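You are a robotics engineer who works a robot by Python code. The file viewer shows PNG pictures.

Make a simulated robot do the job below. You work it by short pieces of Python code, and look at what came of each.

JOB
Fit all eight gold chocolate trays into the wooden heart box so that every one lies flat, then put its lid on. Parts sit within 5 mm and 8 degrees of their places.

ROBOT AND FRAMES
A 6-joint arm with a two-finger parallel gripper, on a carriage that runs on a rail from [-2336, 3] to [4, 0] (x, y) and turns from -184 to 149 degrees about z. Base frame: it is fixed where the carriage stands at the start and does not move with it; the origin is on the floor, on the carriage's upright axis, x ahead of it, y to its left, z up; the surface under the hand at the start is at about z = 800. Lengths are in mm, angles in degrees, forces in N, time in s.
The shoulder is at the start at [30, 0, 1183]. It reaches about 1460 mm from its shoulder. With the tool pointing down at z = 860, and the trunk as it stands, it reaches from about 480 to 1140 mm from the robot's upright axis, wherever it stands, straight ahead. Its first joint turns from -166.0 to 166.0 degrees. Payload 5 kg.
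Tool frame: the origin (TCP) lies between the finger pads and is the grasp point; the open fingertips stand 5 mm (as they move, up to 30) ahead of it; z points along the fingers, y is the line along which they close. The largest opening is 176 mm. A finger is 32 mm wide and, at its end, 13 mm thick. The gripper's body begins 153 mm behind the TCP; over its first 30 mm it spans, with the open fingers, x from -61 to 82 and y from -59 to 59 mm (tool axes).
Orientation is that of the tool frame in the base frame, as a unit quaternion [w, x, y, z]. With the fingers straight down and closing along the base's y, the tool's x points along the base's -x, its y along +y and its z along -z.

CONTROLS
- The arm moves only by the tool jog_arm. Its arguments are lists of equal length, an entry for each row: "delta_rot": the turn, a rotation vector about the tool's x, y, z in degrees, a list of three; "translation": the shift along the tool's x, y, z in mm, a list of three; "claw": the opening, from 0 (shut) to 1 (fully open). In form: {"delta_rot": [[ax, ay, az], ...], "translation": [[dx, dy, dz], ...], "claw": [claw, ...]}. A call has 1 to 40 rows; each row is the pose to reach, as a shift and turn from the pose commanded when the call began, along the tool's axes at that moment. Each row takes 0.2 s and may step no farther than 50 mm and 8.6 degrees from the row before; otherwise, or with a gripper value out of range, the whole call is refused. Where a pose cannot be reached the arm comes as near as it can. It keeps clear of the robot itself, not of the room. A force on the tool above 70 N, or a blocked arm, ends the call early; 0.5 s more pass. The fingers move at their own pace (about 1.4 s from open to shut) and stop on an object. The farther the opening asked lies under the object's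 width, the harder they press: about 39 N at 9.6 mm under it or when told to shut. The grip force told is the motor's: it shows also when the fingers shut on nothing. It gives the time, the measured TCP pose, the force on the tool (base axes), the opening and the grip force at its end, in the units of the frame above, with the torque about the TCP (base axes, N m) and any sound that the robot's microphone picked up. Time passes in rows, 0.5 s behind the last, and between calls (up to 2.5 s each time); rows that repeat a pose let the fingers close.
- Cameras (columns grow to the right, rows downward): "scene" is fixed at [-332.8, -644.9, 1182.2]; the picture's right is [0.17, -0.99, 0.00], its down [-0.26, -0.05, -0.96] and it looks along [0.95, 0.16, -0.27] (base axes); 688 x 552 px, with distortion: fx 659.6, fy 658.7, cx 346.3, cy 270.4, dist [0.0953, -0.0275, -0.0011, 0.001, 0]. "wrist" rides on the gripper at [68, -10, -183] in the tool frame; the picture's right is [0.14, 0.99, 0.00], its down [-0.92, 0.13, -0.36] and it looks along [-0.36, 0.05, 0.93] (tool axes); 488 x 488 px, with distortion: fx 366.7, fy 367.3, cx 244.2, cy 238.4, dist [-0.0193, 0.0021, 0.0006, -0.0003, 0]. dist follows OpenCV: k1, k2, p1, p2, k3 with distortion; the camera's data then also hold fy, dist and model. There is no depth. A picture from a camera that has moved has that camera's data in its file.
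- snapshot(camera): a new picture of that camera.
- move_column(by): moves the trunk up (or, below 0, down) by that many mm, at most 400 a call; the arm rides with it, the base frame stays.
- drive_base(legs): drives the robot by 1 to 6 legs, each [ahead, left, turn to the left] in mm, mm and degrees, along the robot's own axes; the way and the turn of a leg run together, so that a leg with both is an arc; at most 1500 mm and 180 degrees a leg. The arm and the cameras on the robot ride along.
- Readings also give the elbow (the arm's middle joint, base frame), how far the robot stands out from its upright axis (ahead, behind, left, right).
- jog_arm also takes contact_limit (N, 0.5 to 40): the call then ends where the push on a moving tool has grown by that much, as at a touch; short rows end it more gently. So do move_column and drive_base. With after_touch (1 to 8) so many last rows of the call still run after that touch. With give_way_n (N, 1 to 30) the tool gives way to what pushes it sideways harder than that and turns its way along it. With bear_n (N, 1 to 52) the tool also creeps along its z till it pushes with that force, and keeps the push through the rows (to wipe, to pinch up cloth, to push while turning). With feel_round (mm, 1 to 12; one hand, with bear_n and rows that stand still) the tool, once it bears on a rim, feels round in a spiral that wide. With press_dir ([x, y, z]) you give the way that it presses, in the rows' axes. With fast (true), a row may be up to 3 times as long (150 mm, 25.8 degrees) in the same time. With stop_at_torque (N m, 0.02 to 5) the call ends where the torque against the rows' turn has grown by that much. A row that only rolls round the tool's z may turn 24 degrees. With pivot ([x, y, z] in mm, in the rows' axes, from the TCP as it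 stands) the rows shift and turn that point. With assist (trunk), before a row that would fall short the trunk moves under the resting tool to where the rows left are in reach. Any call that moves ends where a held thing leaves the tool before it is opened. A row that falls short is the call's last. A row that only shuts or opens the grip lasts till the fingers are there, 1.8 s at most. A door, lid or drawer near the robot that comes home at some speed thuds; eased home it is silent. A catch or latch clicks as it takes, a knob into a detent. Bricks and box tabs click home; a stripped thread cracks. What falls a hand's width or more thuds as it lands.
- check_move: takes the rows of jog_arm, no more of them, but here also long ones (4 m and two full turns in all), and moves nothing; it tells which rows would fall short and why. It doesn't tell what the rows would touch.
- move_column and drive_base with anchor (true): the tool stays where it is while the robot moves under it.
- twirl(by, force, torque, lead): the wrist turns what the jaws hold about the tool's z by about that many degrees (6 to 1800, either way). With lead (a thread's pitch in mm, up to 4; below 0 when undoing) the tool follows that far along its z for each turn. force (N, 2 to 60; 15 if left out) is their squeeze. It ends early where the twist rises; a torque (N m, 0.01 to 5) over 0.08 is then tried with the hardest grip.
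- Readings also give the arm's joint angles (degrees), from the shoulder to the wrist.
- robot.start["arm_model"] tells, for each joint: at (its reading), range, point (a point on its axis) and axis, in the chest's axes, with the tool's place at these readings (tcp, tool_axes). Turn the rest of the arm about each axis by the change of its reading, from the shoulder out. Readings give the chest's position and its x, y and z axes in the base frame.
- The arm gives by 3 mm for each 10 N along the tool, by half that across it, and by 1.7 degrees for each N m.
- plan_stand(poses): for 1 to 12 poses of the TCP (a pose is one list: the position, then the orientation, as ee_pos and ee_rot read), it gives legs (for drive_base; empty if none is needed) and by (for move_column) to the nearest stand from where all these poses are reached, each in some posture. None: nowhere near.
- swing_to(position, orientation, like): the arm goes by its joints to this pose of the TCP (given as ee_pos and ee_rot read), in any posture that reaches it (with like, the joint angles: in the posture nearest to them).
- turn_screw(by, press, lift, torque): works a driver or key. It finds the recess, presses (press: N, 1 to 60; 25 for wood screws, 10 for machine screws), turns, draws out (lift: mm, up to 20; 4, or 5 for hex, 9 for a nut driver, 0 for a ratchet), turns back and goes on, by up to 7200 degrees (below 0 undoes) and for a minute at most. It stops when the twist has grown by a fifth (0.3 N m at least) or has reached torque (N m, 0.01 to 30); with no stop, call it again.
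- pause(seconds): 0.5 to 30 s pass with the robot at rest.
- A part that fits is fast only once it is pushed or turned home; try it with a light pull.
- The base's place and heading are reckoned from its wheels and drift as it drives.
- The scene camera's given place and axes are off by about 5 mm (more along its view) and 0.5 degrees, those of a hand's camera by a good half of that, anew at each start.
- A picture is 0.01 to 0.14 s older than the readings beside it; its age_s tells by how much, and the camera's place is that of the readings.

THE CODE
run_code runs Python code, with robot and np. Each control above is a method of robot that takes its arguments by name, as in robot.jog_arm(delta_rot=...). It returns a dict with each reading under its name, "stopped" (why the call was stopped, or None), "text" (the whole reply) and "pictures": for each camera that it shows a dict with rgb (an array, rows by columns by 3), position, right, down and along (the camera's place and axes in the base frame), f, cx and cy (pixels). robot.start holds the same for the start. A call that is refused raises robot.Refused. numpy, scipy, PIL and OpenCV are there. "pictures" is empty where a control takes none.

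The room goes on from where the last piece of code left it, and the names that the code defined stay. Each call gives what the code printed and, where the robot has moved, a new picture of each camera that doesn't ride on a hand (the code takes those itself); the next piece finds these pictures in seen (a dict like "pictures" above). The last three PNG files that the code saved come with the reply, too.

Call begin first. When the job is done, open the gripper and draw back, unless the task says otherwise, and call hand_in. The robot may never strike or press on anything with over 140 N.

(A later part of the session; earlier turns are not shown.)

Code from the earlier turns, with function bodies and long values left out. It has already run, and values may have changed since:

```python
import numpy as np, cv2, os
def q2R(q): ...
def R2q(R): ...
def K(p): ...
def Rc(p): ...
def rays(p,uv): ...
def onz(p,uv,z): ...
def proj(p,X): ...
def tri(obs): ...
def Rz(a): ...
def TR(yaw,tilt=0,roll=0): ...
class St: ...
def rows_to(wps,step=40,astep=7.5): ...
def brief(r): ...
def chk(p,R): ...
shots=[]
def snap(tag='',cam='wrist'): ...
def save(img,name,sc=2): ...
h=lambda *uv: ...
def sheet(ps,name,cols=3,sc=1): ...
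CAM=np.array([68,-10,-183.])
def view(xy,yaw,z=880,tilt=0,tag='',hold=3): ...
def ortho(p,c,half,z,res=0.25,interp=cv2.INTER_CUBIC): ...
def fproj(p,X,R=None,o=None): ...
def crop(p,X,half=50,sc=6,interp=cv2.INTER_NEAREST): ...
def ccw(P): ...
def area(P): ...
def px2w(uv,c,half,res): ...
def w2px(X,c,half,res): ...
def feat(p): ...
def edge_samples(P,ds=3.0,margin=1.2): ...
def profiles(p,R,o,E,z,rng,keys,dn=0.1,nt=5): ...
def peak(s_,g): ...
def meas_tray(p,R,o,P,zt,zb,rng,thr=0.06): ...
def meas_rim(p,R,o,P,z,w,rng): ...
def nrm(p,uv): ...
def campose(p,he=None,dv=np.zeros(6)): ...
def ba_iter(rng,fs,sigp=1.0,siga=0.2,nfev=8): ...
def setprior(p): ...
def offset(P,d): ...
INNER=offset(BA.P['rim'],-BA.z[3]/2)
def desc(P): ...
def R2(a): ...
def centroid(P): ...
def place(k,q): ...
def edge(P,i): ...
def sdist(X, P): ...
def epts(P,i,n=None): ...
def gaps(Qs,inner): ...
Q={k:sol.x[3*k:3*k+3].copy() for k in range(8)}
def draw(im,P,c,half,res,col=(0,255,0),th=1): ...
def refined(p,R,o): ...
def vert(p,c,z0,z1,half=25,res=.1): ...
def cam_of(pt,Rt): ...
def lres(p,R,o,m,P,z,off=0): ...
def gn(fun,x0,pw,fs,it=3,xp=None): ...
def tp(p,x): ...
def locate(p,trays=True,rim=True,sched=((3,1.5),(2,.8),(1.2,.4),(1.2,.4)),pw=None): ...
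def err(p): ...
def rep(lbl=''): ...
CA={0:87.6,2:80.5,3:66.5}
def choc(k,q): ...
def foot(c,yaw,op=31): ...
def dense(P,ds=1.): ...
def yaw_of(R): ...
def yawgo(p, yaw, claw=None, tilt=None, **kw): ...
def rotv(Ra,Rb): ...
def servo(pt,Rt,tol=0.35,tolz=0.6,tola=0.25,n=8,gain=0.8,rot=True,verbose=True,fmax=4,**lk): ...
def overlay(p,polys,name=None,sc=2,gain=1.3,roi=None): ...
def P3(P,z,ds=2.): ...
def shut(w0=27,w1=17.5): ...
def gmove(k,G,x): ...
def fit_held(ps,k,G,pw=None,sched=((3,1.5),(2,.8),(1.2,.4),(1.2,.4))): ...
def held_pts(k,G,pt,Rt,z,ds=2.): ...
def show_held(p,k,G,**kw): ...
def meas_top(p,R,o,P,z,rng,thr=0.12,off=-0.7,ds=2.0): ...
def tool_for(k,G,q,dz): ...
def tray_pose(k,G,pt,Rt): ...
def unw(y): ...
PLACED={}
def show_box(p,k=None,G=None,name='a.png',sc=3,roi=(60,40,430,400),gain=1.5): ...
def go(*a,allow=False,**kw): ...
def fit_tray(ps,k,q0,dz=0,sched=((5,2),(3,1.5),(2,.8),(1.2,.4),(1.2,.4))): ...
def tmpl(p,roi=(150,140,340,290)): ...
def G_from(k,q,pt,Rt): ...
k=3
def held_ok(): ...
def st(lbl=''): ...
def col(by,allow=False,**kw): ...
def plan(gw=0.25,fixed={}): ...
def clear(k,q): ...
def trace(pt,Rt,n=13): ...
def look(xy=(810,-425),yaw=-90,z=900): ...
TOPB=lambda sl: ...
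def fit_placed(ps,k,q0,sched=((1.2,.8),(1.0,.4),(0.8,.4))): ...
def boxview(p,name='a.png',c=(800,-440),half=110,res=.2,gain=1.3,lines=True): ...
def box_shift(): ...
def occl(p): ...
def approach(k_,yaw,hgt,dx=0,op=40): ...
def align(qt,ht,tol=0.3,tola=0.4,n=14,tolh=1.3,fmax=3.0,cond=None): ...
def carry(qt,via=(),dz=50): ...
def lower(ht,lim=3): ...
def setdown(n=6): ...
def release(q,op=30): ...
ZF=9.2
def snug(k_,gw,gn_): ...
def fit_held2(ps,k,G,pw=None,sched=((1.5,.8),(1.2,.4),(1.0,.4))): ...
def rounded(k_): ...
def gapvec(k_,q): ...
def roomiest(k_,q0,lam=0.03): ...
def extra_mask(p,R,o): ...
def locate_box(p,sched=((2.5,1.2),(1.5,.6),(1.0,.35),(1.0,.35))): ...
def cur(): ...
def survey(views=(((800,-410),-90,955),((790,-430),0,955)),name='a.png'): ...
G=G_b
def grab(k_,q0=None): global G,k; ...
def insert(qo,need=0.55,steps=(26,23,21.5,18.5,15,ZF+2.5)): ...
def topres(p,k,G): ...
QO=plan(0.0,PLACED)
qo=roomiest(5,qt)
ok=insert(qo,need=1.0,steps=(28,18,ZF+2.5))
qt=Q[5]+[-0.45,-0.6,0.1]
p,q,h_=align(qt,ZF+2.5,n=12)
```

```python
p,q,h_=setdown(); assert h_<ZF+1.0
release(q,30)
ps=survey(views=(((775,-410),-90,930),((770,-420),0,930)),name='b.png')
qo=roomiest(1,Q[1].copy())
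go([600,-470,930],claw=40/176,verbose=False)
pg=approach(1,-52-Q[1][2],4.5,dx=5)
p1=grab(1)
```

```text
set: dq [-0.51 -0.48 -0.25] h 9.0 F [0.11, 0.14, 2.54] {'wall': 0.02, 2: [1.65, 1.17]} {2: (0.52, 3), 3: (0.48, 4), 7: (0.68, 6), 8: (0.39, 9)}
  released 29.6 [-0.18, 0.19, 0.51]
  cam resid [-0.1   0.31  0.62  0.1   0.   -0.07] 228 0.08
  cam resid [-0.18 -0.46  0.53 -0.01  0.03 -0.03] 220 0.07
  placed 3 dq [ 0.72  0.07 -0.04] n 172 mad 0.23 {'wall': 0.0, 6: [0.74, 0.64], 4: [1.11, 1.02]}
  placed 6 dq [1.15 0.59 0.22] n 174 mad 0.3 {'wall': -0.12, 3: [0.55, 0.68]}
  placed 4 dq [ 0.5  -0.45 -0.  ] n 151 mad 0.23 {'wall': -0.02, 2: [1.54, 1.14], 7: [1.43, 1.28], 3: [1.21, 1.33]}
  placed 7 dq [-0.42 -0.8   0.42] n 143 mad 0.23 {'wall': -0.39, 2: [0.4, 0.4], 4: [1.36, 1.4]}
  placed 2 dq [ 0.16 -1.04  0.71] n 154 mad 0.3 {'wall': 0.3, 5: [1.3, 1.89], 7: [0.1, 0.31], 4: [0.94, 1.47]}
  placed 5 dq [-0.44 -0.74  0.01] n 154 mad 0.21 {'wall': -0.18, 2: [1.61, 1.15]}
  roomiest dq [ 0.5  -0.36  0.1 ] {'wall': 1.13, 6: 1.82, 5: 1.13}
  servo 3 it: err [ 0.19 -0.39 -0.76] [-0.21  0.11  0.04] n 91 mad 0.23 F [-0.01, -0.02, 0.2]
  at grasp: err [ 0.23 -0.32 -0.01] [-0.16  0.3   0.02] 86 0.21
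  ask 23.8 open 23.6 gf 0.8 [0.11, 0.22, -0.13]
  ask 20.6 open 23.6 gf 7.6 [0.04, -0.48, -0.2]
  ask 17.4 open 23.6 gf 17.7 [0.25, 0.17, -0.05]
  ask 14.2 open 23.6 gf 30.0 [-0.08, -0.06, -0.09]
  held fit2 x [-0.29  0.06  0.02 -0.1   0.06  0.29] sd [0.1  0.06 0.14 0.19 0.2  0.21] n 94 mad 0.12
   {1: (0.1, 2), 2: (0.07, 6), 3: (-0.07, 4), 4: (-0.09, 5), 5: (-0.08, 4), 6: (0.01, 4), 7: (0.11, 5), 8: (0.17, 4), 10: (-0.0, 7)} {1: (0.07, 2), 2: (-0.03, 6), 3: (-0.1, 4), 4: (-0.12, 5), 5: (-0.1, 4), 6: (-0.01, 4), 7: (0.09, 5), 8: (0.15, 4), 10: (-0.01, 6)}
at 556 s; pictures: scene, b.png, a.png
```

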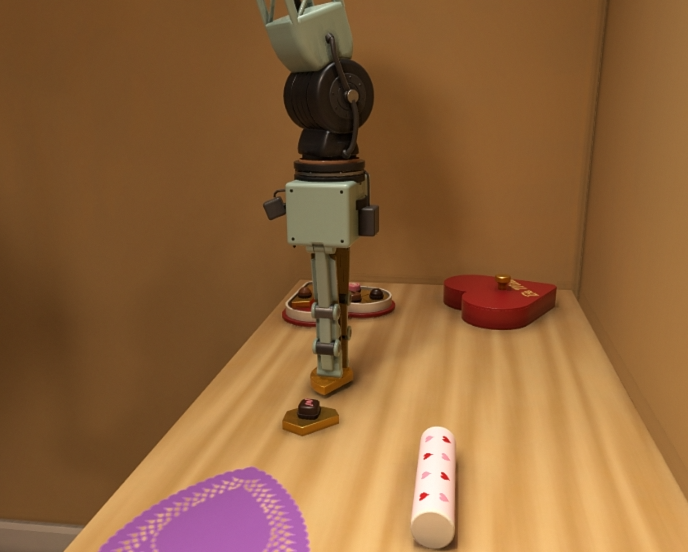

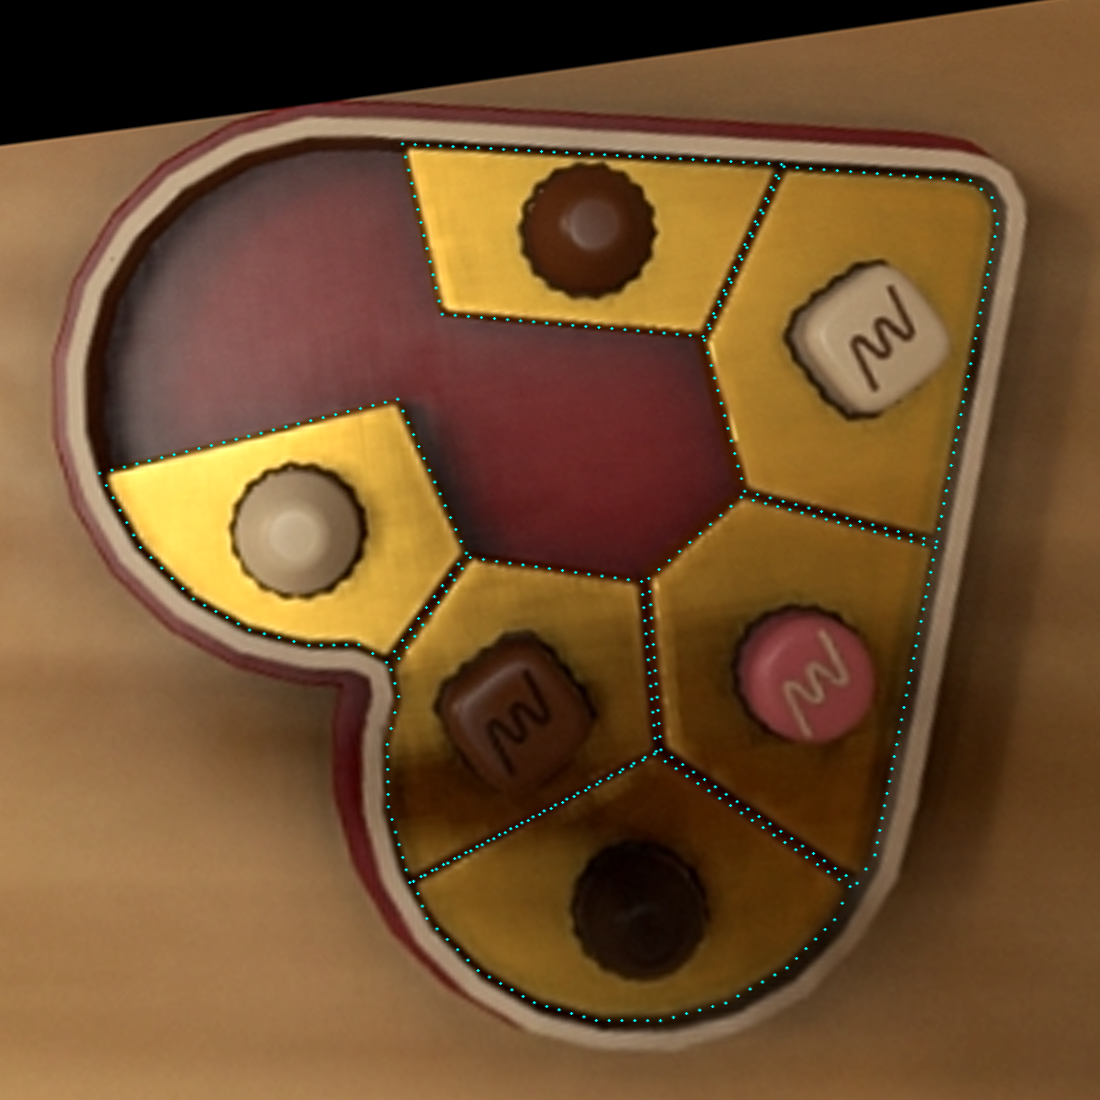

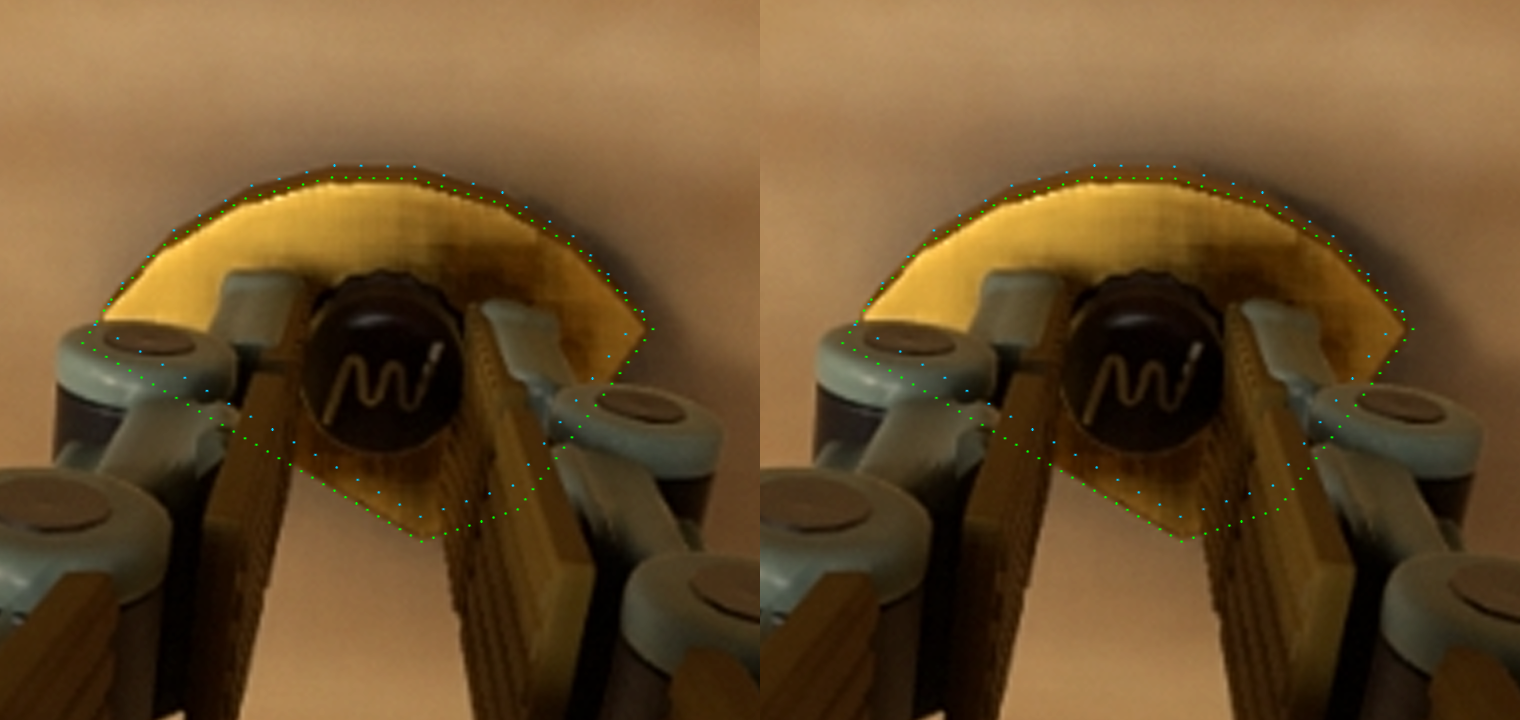

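```python
carry(qo); align(qo,50,tol=0.8,tolh=3,tola=0.5)
t_,p,q,h_=lower(29); assert not t_
ok=insert(qo,need=0.65); assert ok
qt=Q[1]+[-0.45,0.4,-0.2]; print(gapvec(1,qt))
p,q,h_=align(qt,ZF+2.5,n=12); print(gapvec(k,q),topres(p,k,G)); show_box(p,k,G);
```

```text
align 3 it ok=True: dq [ 0.4  -0.13 -0.09] err [-0.09  0.23 -0.19] h 49.68 tilt [0.13 0.17] F [0.21, 0.37, 0.08] n 158 0.12 {'wall': 0.89, 6: [1.67, 1.53], 5: [1.25, 1.05]}
  lower: dq [ 0.14 -0.37 -0.04] h 29.55 F [0.03, 0.24, -0.41] 
  lower: dq [ 0.37 -0.38 -0.08] h 25.69 F [0.23, -0.41, -0.22] 
      {'wall': 0.94, 6: 1.87, 5: 1.08}
  lower: dq [ 0.33 -0.4  -0.05] h 22.96 F [0.06, 0.23, -0.49] 
      {'wall': 0.91, 6: 1.93, 5: 1.08}
  lower: dq [ 0.12 -0.34 -0.06] h 21.76 F [0.17, 0.22, -0.27] 
      {'wall': 0.72, 6: 2.12, 5: 1.19}
  lower: dq [ 0.07 -0.35 -0.04] h 18.35 F [-0.1, 0.1, -0.38] 
      {'wall': 0.67, 6: 2.18, 5: 1.19}
  lower: dq [ 0.3  -0.43 -0.04] h 14.49 F [-0.09, -0.17, -0.18] 
      {'wall': 0.88, 6: 1.97, 5: 1.06}
  lower: dq [ 0.3  -0.38 -0.07] h 12.09 F [-0.04, -0.07, -0.08] 
      {'wall': 0.89, 6: 1.94, 5: 1.1}
{'wall': np.float64(0.2673618112910911), 6: np.float64(2.4471673507707123), 5: np.float64(1.9898176693605518)}
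  align 5 it ok=True: dq [-0.62  0.39 -0.11] err [-0.17 -0.01  0.09] h 11.96 tilt [0.07 0.14] F [0.34, -0.45, -0.11] n 137 0.16 {'wall': -0.07, 6: [2.55, 2.39], 5: [2.02, 1.79]}
{'wall': np.float64(0.15696611674599875), 6: np.float64(2.6502000358456996), 5: np.float64(2.0487667689564555)} {1: (0.23, 2), 2: (-0.02, 6), 3: (-0.17, 4), 4: (-0.19, 5), 5: (-0.2, 3), 6: (-0.07, 4), 7: (-0.03, 5), 8: (0.05, 4), 10: (1.01, 10)}
at 580 s; pictures: scene, a.png
```

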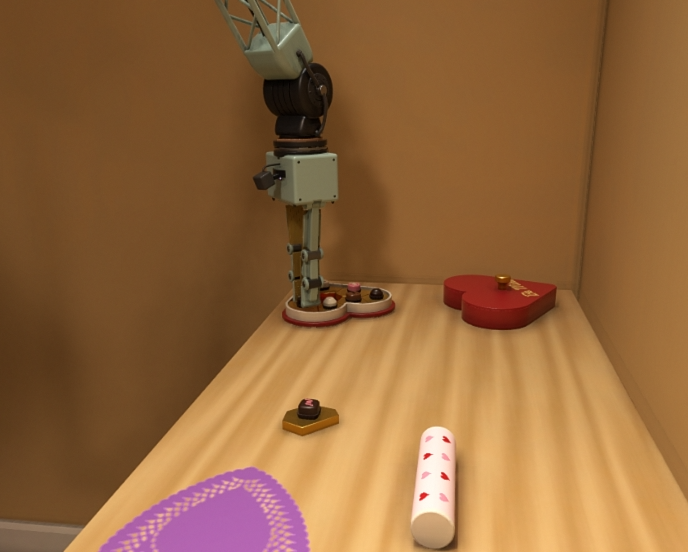

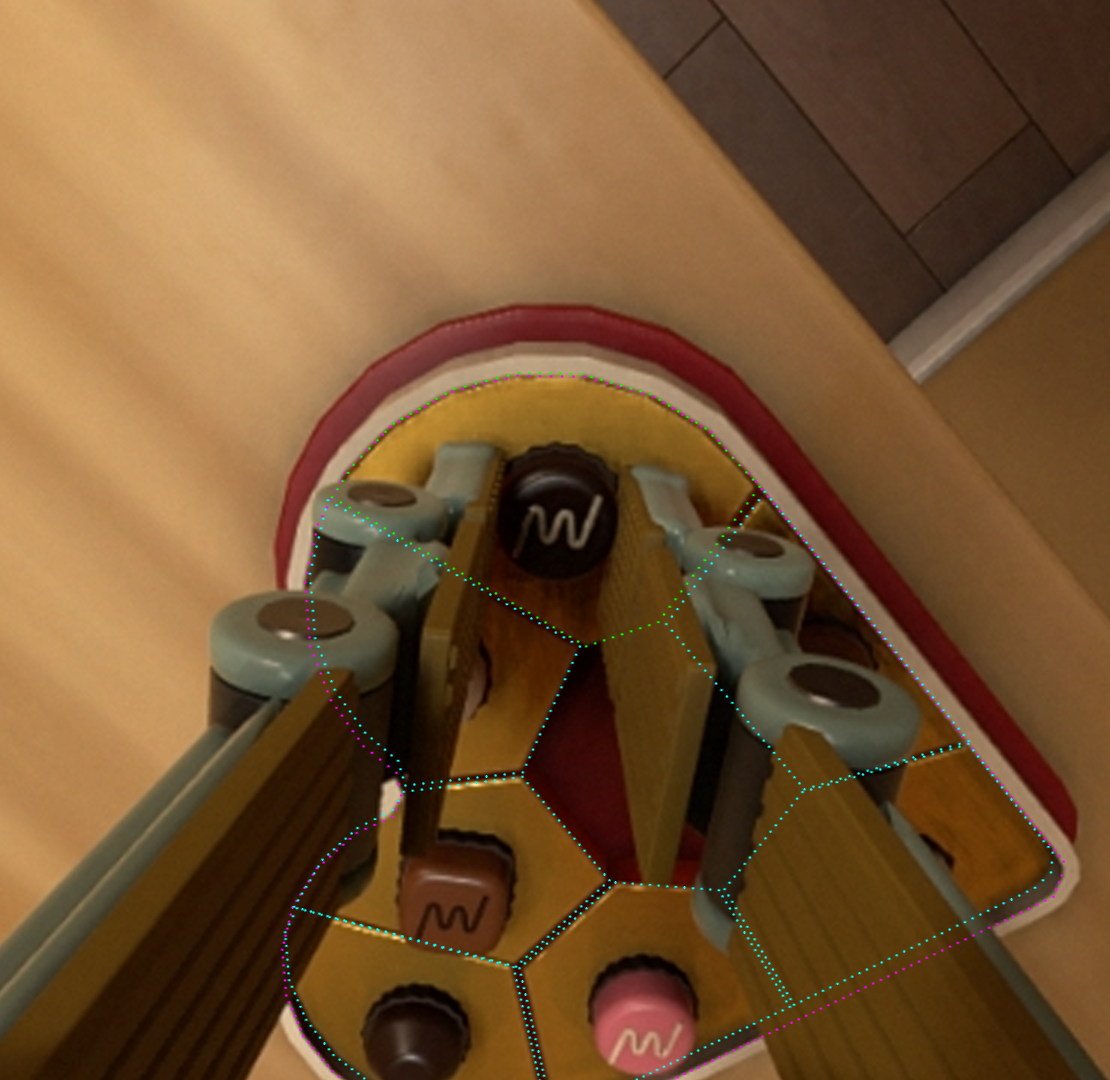

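```python
p,q,h_=setdown(); assert h_<ZF+1.0
release(q,29)
ps=survey(views=(((795,-410),-90,930),((790,-420),0,930)),name='b.png')
qo=roomiest(0,Q[0].copy())
for dx in (0,2,4,6):
    c=Q[0][:2]-(TR(-52.5)@np.array([dx,0,0]))[:2]; F=foot(c,-52.5); print(dx,{j:round(float(sdist(choc(j,PLACED[j]),F).min()),1) for j in PLACED})
go([560,-480,930],claw=40/176,verbose=False)
pg=approach(0,CA[0],4.5,dx=4)
p1=grab(0)
```

```text
set: dq [-0.64  0.27  0.02] h 8.28 F [0.2, -0.08, 2.68] {'wall': -0.0, 6: [2.58, 2.5], 5: [1.82, 1.74]} {1: (0.16, 2), 2: (-0.12, 6), 3: (-0.4, 2), 6: (-0.22, 2), 7: (-0.24, 3), 8: (-0.0, 4), 10: (0.93, 10)}
  released 28.6 [0.16, 0.16, 0.91]
  cam resid [-0.42  0.83  0.67  0.09  0.02 -0.09] 208 0.06
  cam resid [-1.01 -0.39  0.91  0.01  0.09 -0.09] 200 0.06
  placed 3 dq [ 0.83  0.1  -0.  ] n 182 mad 0.2 {'wall': -0.12, 6: [0.75, 0.65], 4: [1.38, 1.29]}
  placed 6 dq [1.11 0.6  0.22] n 173 mad 0.29 {'wall': -0.13, 1: [2.47, 2.54], 3: [0.7, 0.79]}
  placed 4 dq [ 0.63 -0.21 -0.12] n 167 mad 0.26 {'wall': -0.12, 2: [1.67, 1.07], 7: [1.7, 1.56], 3: [1.06, 1.07]}
  placed 7 dq [-0.4  -0.76  0.48] n 151 mad 0.22 {'wall': -0.36, 2: [0.26, 0.11], 4: [1.48, 1.67]}
  placed 2 dq [ 0.3  -0.98  0.92] n 138 mad 0.23 {'wall': 0.41, 5: [1.16, 1.73], 7: [-0.03, 0.32], 4: [0.87, 1.59]}
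  placed 5 dq [-0.35 -0.69 -0.03] n 135 mad 0.17 {'wall': -0.11, 1: [1.73, 1.76], 2: [1.68, 1.1]}
  placed 1 dq [-0.46  0.62  0.47] n 139 mad 0.16 {'wall': -0.11, 6: [2.2, 2.4], 5: [1.75, 2.2]}
  roomiest dq [-0.07  0.11  0.16] {'wall': 29.45, 3: 1.79, 6: 1.44, 4: 1.44, 2: 1.7, 5: 1.5, 1: 1.44}
0 {3: 15.8, 6: 2.2, 4: 33.8, 7: 53.8, 2: 6.9, 5: 11.9, 1: 31.2}
2 {3: 15.7, 6: 4.2, 4: 31.8, 7: 51.9, 2: 5.2, 5: 12.3, 1: 33.2}
4 {3: 15.7, 6: 6.2, 4: 29.8, 7: 50.0, 2: 3.4, 5: 12.7, 1: 35.2}
6 {3: 15.7, 6: 8.2, 4: 27.8, 7: 48.1, 2: 1.9, 5: 13.4, 1: 37.2}
  servo 3 it: err [-0.35 -0.15 -0.42] [ 0.19  0.02 -0.02] n 39 mad 0.22 F [0.07, 0.05, 0.46]
  at grasp: err [-0.46  0.09 -0.23] [ 0.21 -0.01 -0.01] 33 0.31
  ask 23.8 open 23.7 gf 1.0 [-0.01, 0.37, 0.27]
  ask 20.6 open 23.7 gf 9.3 [-0.28, 0.0, 0.56]
  ask 17.4 open 23.7 gf 21.3 [0.07, -0.13, -0.36]
  ask 14.2 open 23.7 gf 30.0 [-0.02, 0.13, 0.0]
  held fit2 x [ 0.59  0.18  0.01  0.02 -0.   -0.24] sd [0.09 0.07 0.14 0.18 0.2  0.26] n 94 mad 0.08
   {0: (0.02, 14), 1: (-0.04, 6), 2: (-0.08, 7), 3: (-0.01, 3), 4: (0.07, 7)} {0: (0.0, 14), 1: (-0.06, 6), 2: (-0.08, 7), 3: (-0.02, 3), 4: (0.06, 7)}
at 616 s; pictures: scene, b.png, a.png
```

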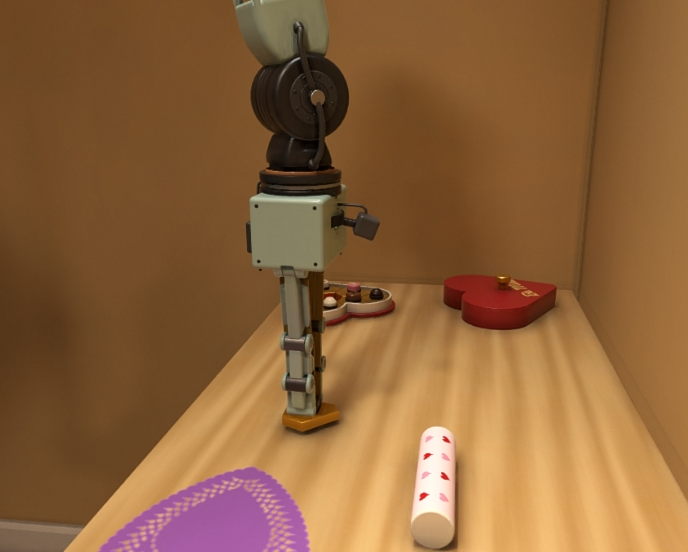

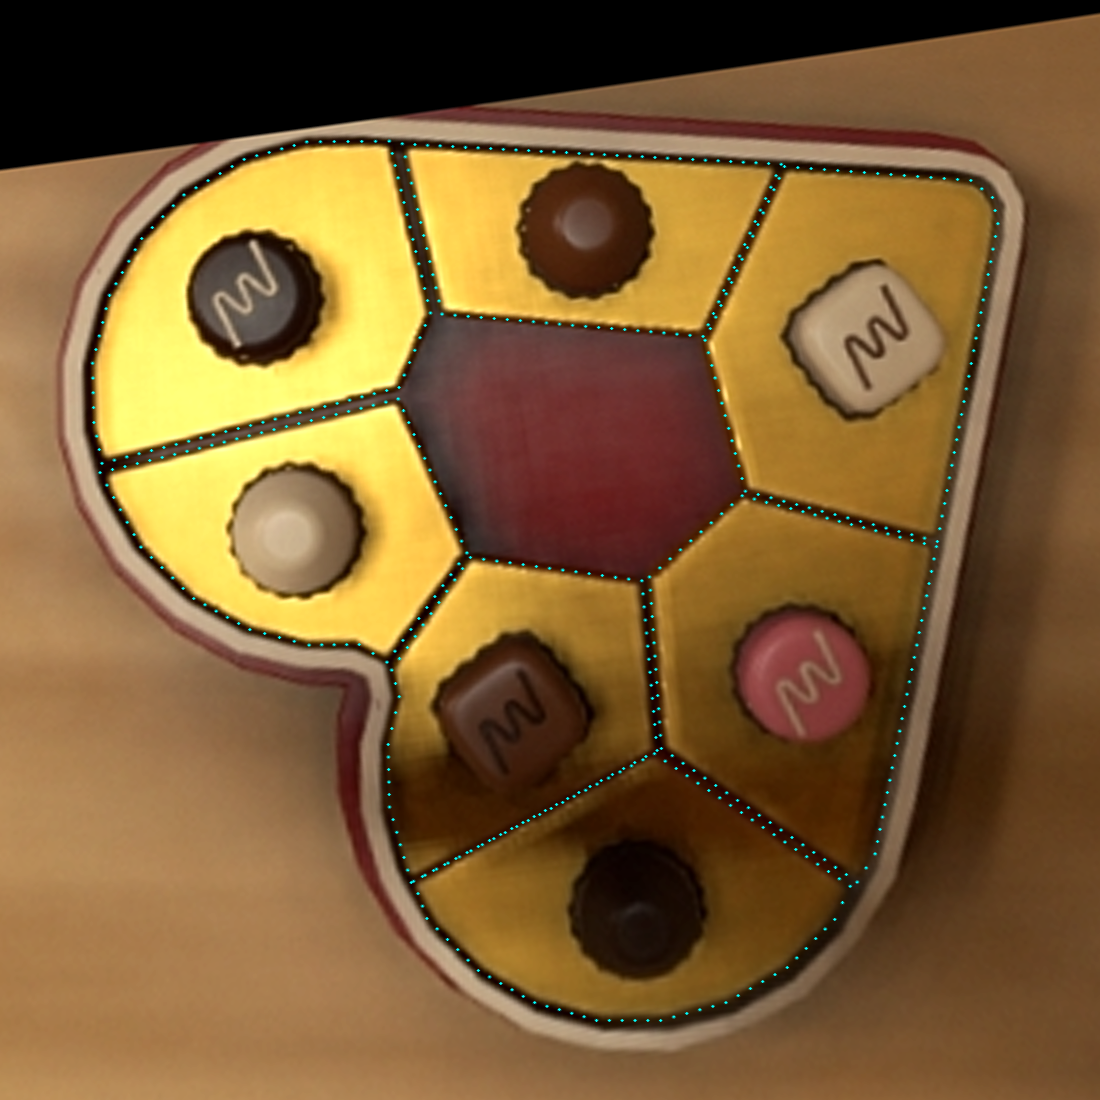

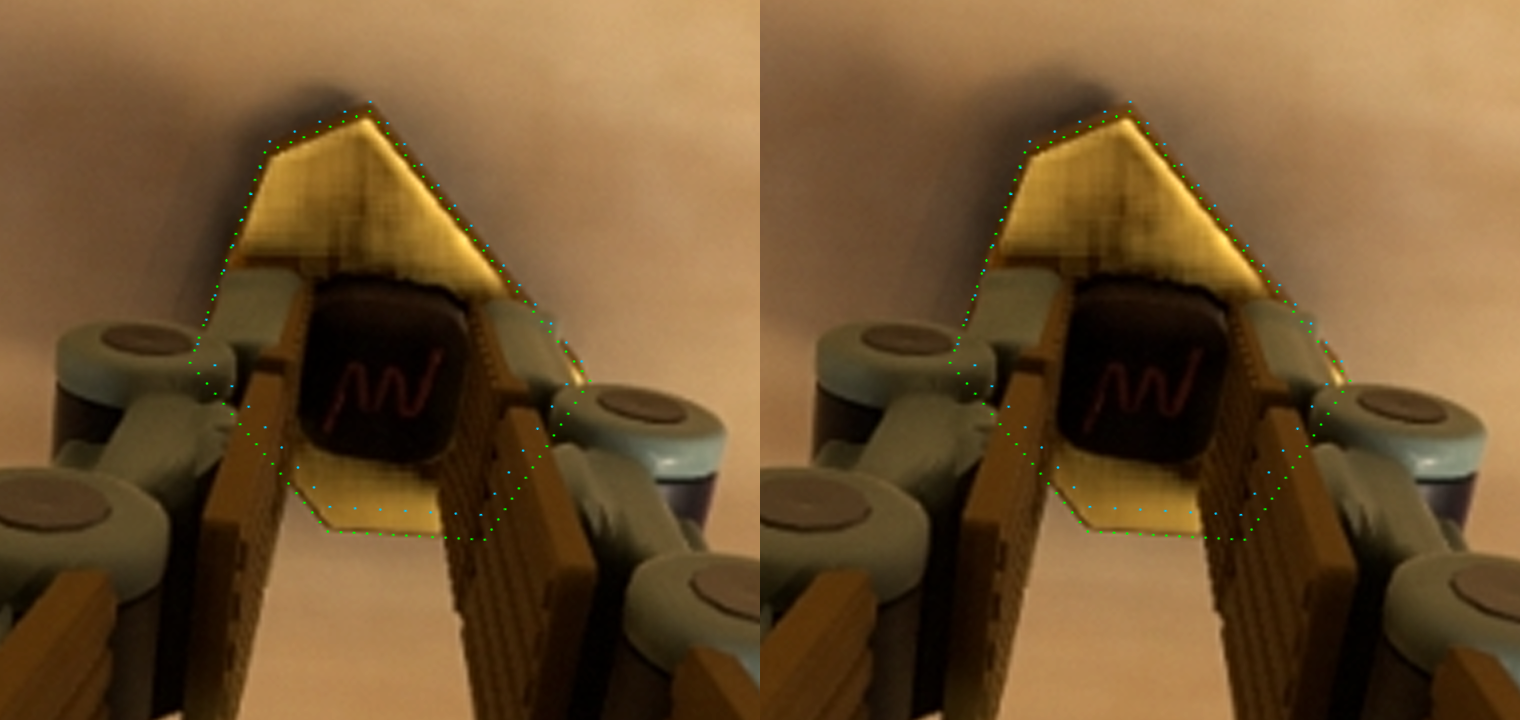

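```python
carry(qo,dz=56); align(qo,56,tol=0.8,tolh=3,tola=0.5)
t_,p,q,h_=lower(26); assert not t_
ok=insert(qo,need=0.85,steps=(23,18,14.5,ZF+2.5)); assert ok
p,q,h_=setdown(); print(gapvec(k,q)); show_box(p,k,G);
```

```text
align 1 it ok=True: dq [-0.02  0.    0.34] err [ 0.06 -0.1   0.18] h 56.0 tilt [-0.03 -0.18] F [0.35, -0.03, -0.02] n 273 0.12 {6: [1.23, 1.37], 1: [1.43, 1.28], 5: [1.19, 1.38], 2: [1.62, 1.41], 4: [1.03, 1.51], 3: [1.46, 1.72]}
  lower: dq [0.35 0.06 0.32] h 26.39 F [-0.13, 0.08, -0.24] 
  lower: dq [0.31 0.06 0.31] h 23.01 F [0.06, -0.12, 0.03] 
      {'wall': 29.63, 3: 1.39, 6: 1.42, 4: 1.13, 2: 1.75, 5: 1.77, 1: 1.82}
  lower: dq [ 0.38 -0.    0.32] h 17.99 F [-0.06, -0.17, -0.15] 
      {'wall': 29.63, 3: 1.34, 6: 1.46, 4: 1.04, 2: 1.71, 5: 1.81, 1: 1.9}
  lower: dq [ 0.51 -0.08  0.31] h 14.56 F [-0.31, 0.01, -0.58] 
      {'wall': 29.64, 3: 1.24, 6: 1.54, 4: 0.9, 2: 1.64, 5: 1.89, 1: 2.05}
  lower: dq [0.47 0.   0.31] h 11.15 F [-0.15, -0.42, 0.01] 
      {'wall': 29.69, 3: 1.25, 6: 1.46, 4: 0.99, 2: 1.72, 5: 1.9, 1: 1.99}
  set: dq [0.53 0.   0.32] h 8.64 F [-0.14, -0.23, 2.8] {6: [1.2, 1.32], 1: [1.94, 1.78], 5: [1.69, 1.87], 2: [1.7, 1.47], 4: [0.68, 1.14], 3: [0.94, 1.19]} {0: (0.08, 14), 1: (0.31, 6), 2: (0.12, 7), 3: (0.91, 3), 4: (0.89, 7)}
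{'wall': np.float64(29.72090944589967), 3: np.float64(1.1916059617339443), 6: np.float64(1.446781073471131), 4: np.float64(0.9483616058797714), 2: np.float64(1.7303804300654475), 5: np.float64(1.945176881958717), 1: np.float64(2.0372857553518715)}
at 641 s; pictures: scene, a.png
```

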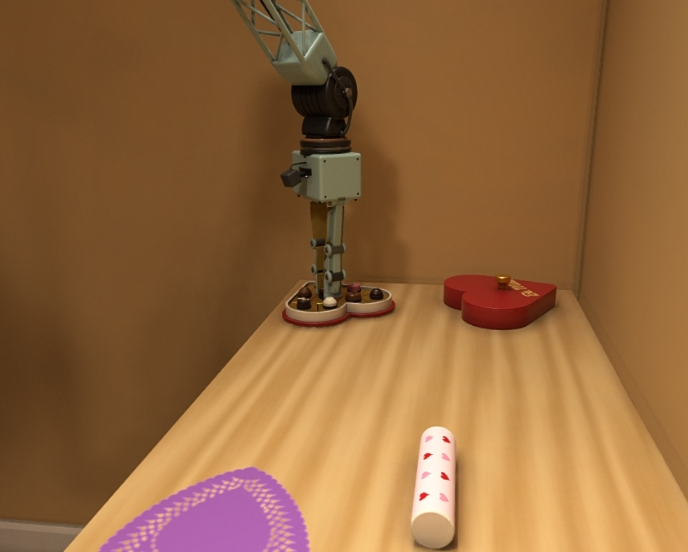

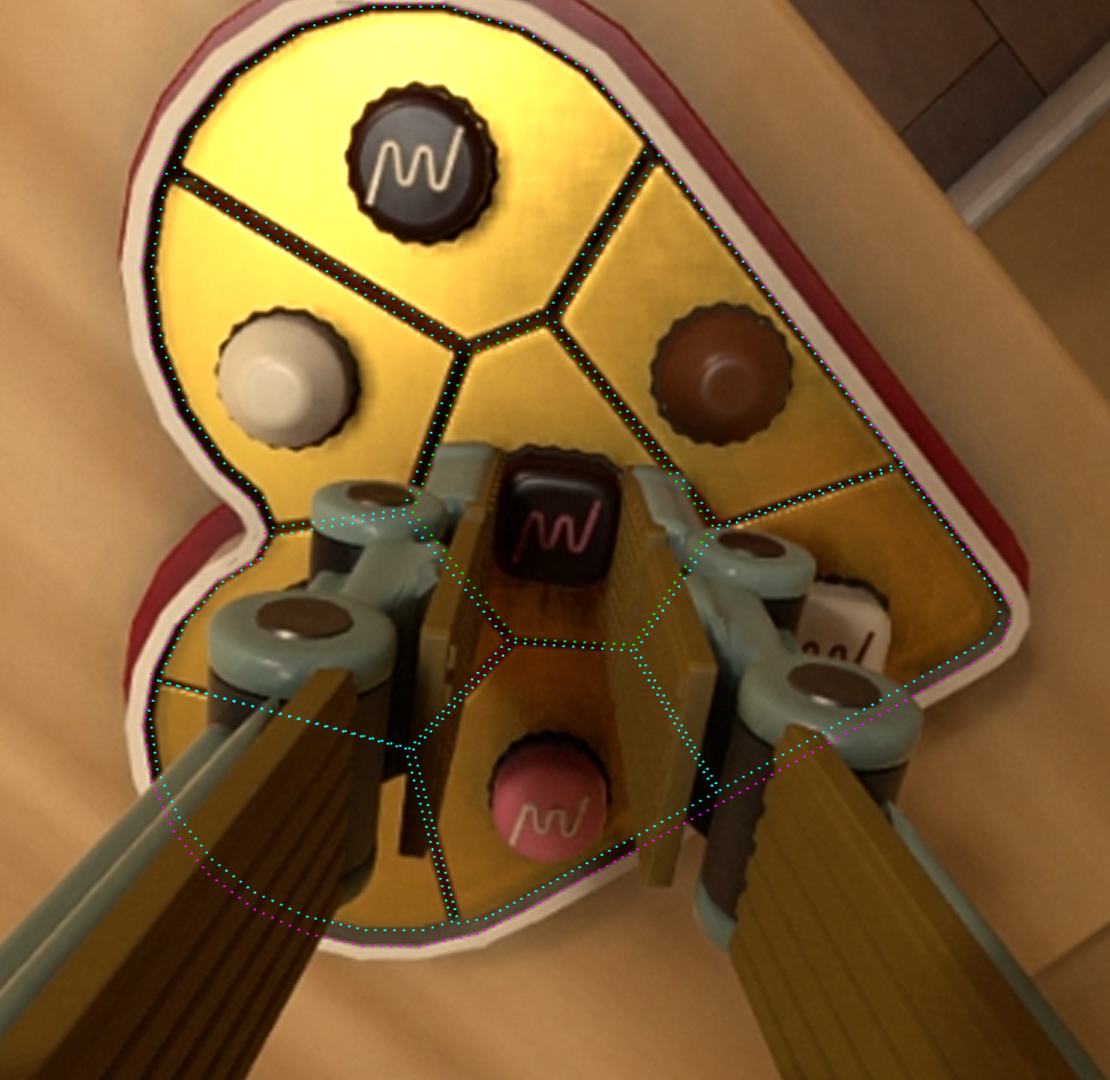

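```python
release(q,29)
ps=survey(views=(((795,-410),-90,945),((720,-420),0,930),((800,-340),-90,915)),name='b.png')
sheet(ps,'c.png',3,1.3)
n0=len(shots)
go([780,-560,960],claw=1.0,verbose=False)
lv=[]
for xy,yaw,z in [((740,-720),0,965),((800,-670),-90,960),((700,-680),-40,940),((860,-650),-125,950)]:
    R=TR(yaw); c=R@CAM; pos=[xy[0]-c[0],xy[1]-c[1],z]; print(np.round(pos))
    yawgo(pos,yaw); r=go(hold=3,verbose=False); print(r['stands out']); u=snap('lid'); setprior(u); lv.append(u)
sheet(lv,'a.png',2,1.6)
```

```text
released 28.8 [0.09, 0.08, 0.69]
  cam resid [-0.54  0.9   1.12  0.1   0.05 -0.08] 222 0.06
  cam resid [ 0.66 -0.09 -0.59  0.03  0.01 -0.04] 218 0.09
  cam resid [-0.29 -0.35  0.25  0.06 -0.01 -0.07] 234 0.08
  placed 3 dq [ 0.65 -0.06  0.21] n 206 mad 0.21 {'wall': -0.04, 0: [0.95, 0.8], 6: [0.6, 0.64], 4: [0.82, 0.96]}
  placed 6 dq [1.29 0.39 0.28] n 235 mad 0.29 {'wall': 0.05, 0: [1.09, 1.02], 1: [2.5, 2.33], 3: [0.38, 0.37]}
  placed 4 dq [ 0.49 -0.25 -0.2 ] n 196 mad 0.27 {'wall': -0.03, 0: [1.09, 0.6], 2: [1.49, 0.72], 7: [1.57, 1.32], 3: [1.06, 0.87]}
  placed 7 dq [-0.28 -0.67  0.47] n 194 mad 0.25 {'wall': -0.23, 2: [0.3, -0.05], 4: [1.19, 1.42]}
  placed 2 dq [ 0.63 -0.9   0.63] n 147 mad 0.11 {'wall': 0.78, 0: [1.46, 1.52], 5: [1.43, 1.88], 7: [0.03, 0.11], 4: [0.43, 1.02]}
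  placed 5 dq [-0.32 -0.68  0.05] n 229 mad 0.22 {'wall': -0.09, 0: [1.81, 1.68], 1: [2.16, 1.8], 2: [1.83, 1.42]}
  placed 1 dq [-0.55  0.43  0.01] n 247 mad 0.3 {'wall': -0.03, 0: [1.83, 1.86], 6: [2.54, 2.43], 5: [1.96, 1.83]}
  placed 0 dq [ 0.49 -0.1  -0.18] n 220 mad 0.4 {6: [1.33, 0.94], 1: [1.97, 1.79], 5: [1.8, 1.63], 2: [1.55, 1.2], 4: [0.61, 0.89], 3: [1.03, 0.9]}
[ 808. -710.  965.]
[874.0, 2566.0, 349.0, 831.0]
[ 810. -738.  960.]
[928.0, 2566.0, 349.0, 804.0]
[ 759. -716.  940.]
[840.0, 2566.0, 349.0, 814.0]
[ 829. -711.  950.]
[932.0, 2566.0, 349.0, 789.0]
at 673 s; pictures: scene, b.png, c.png, a.png
```

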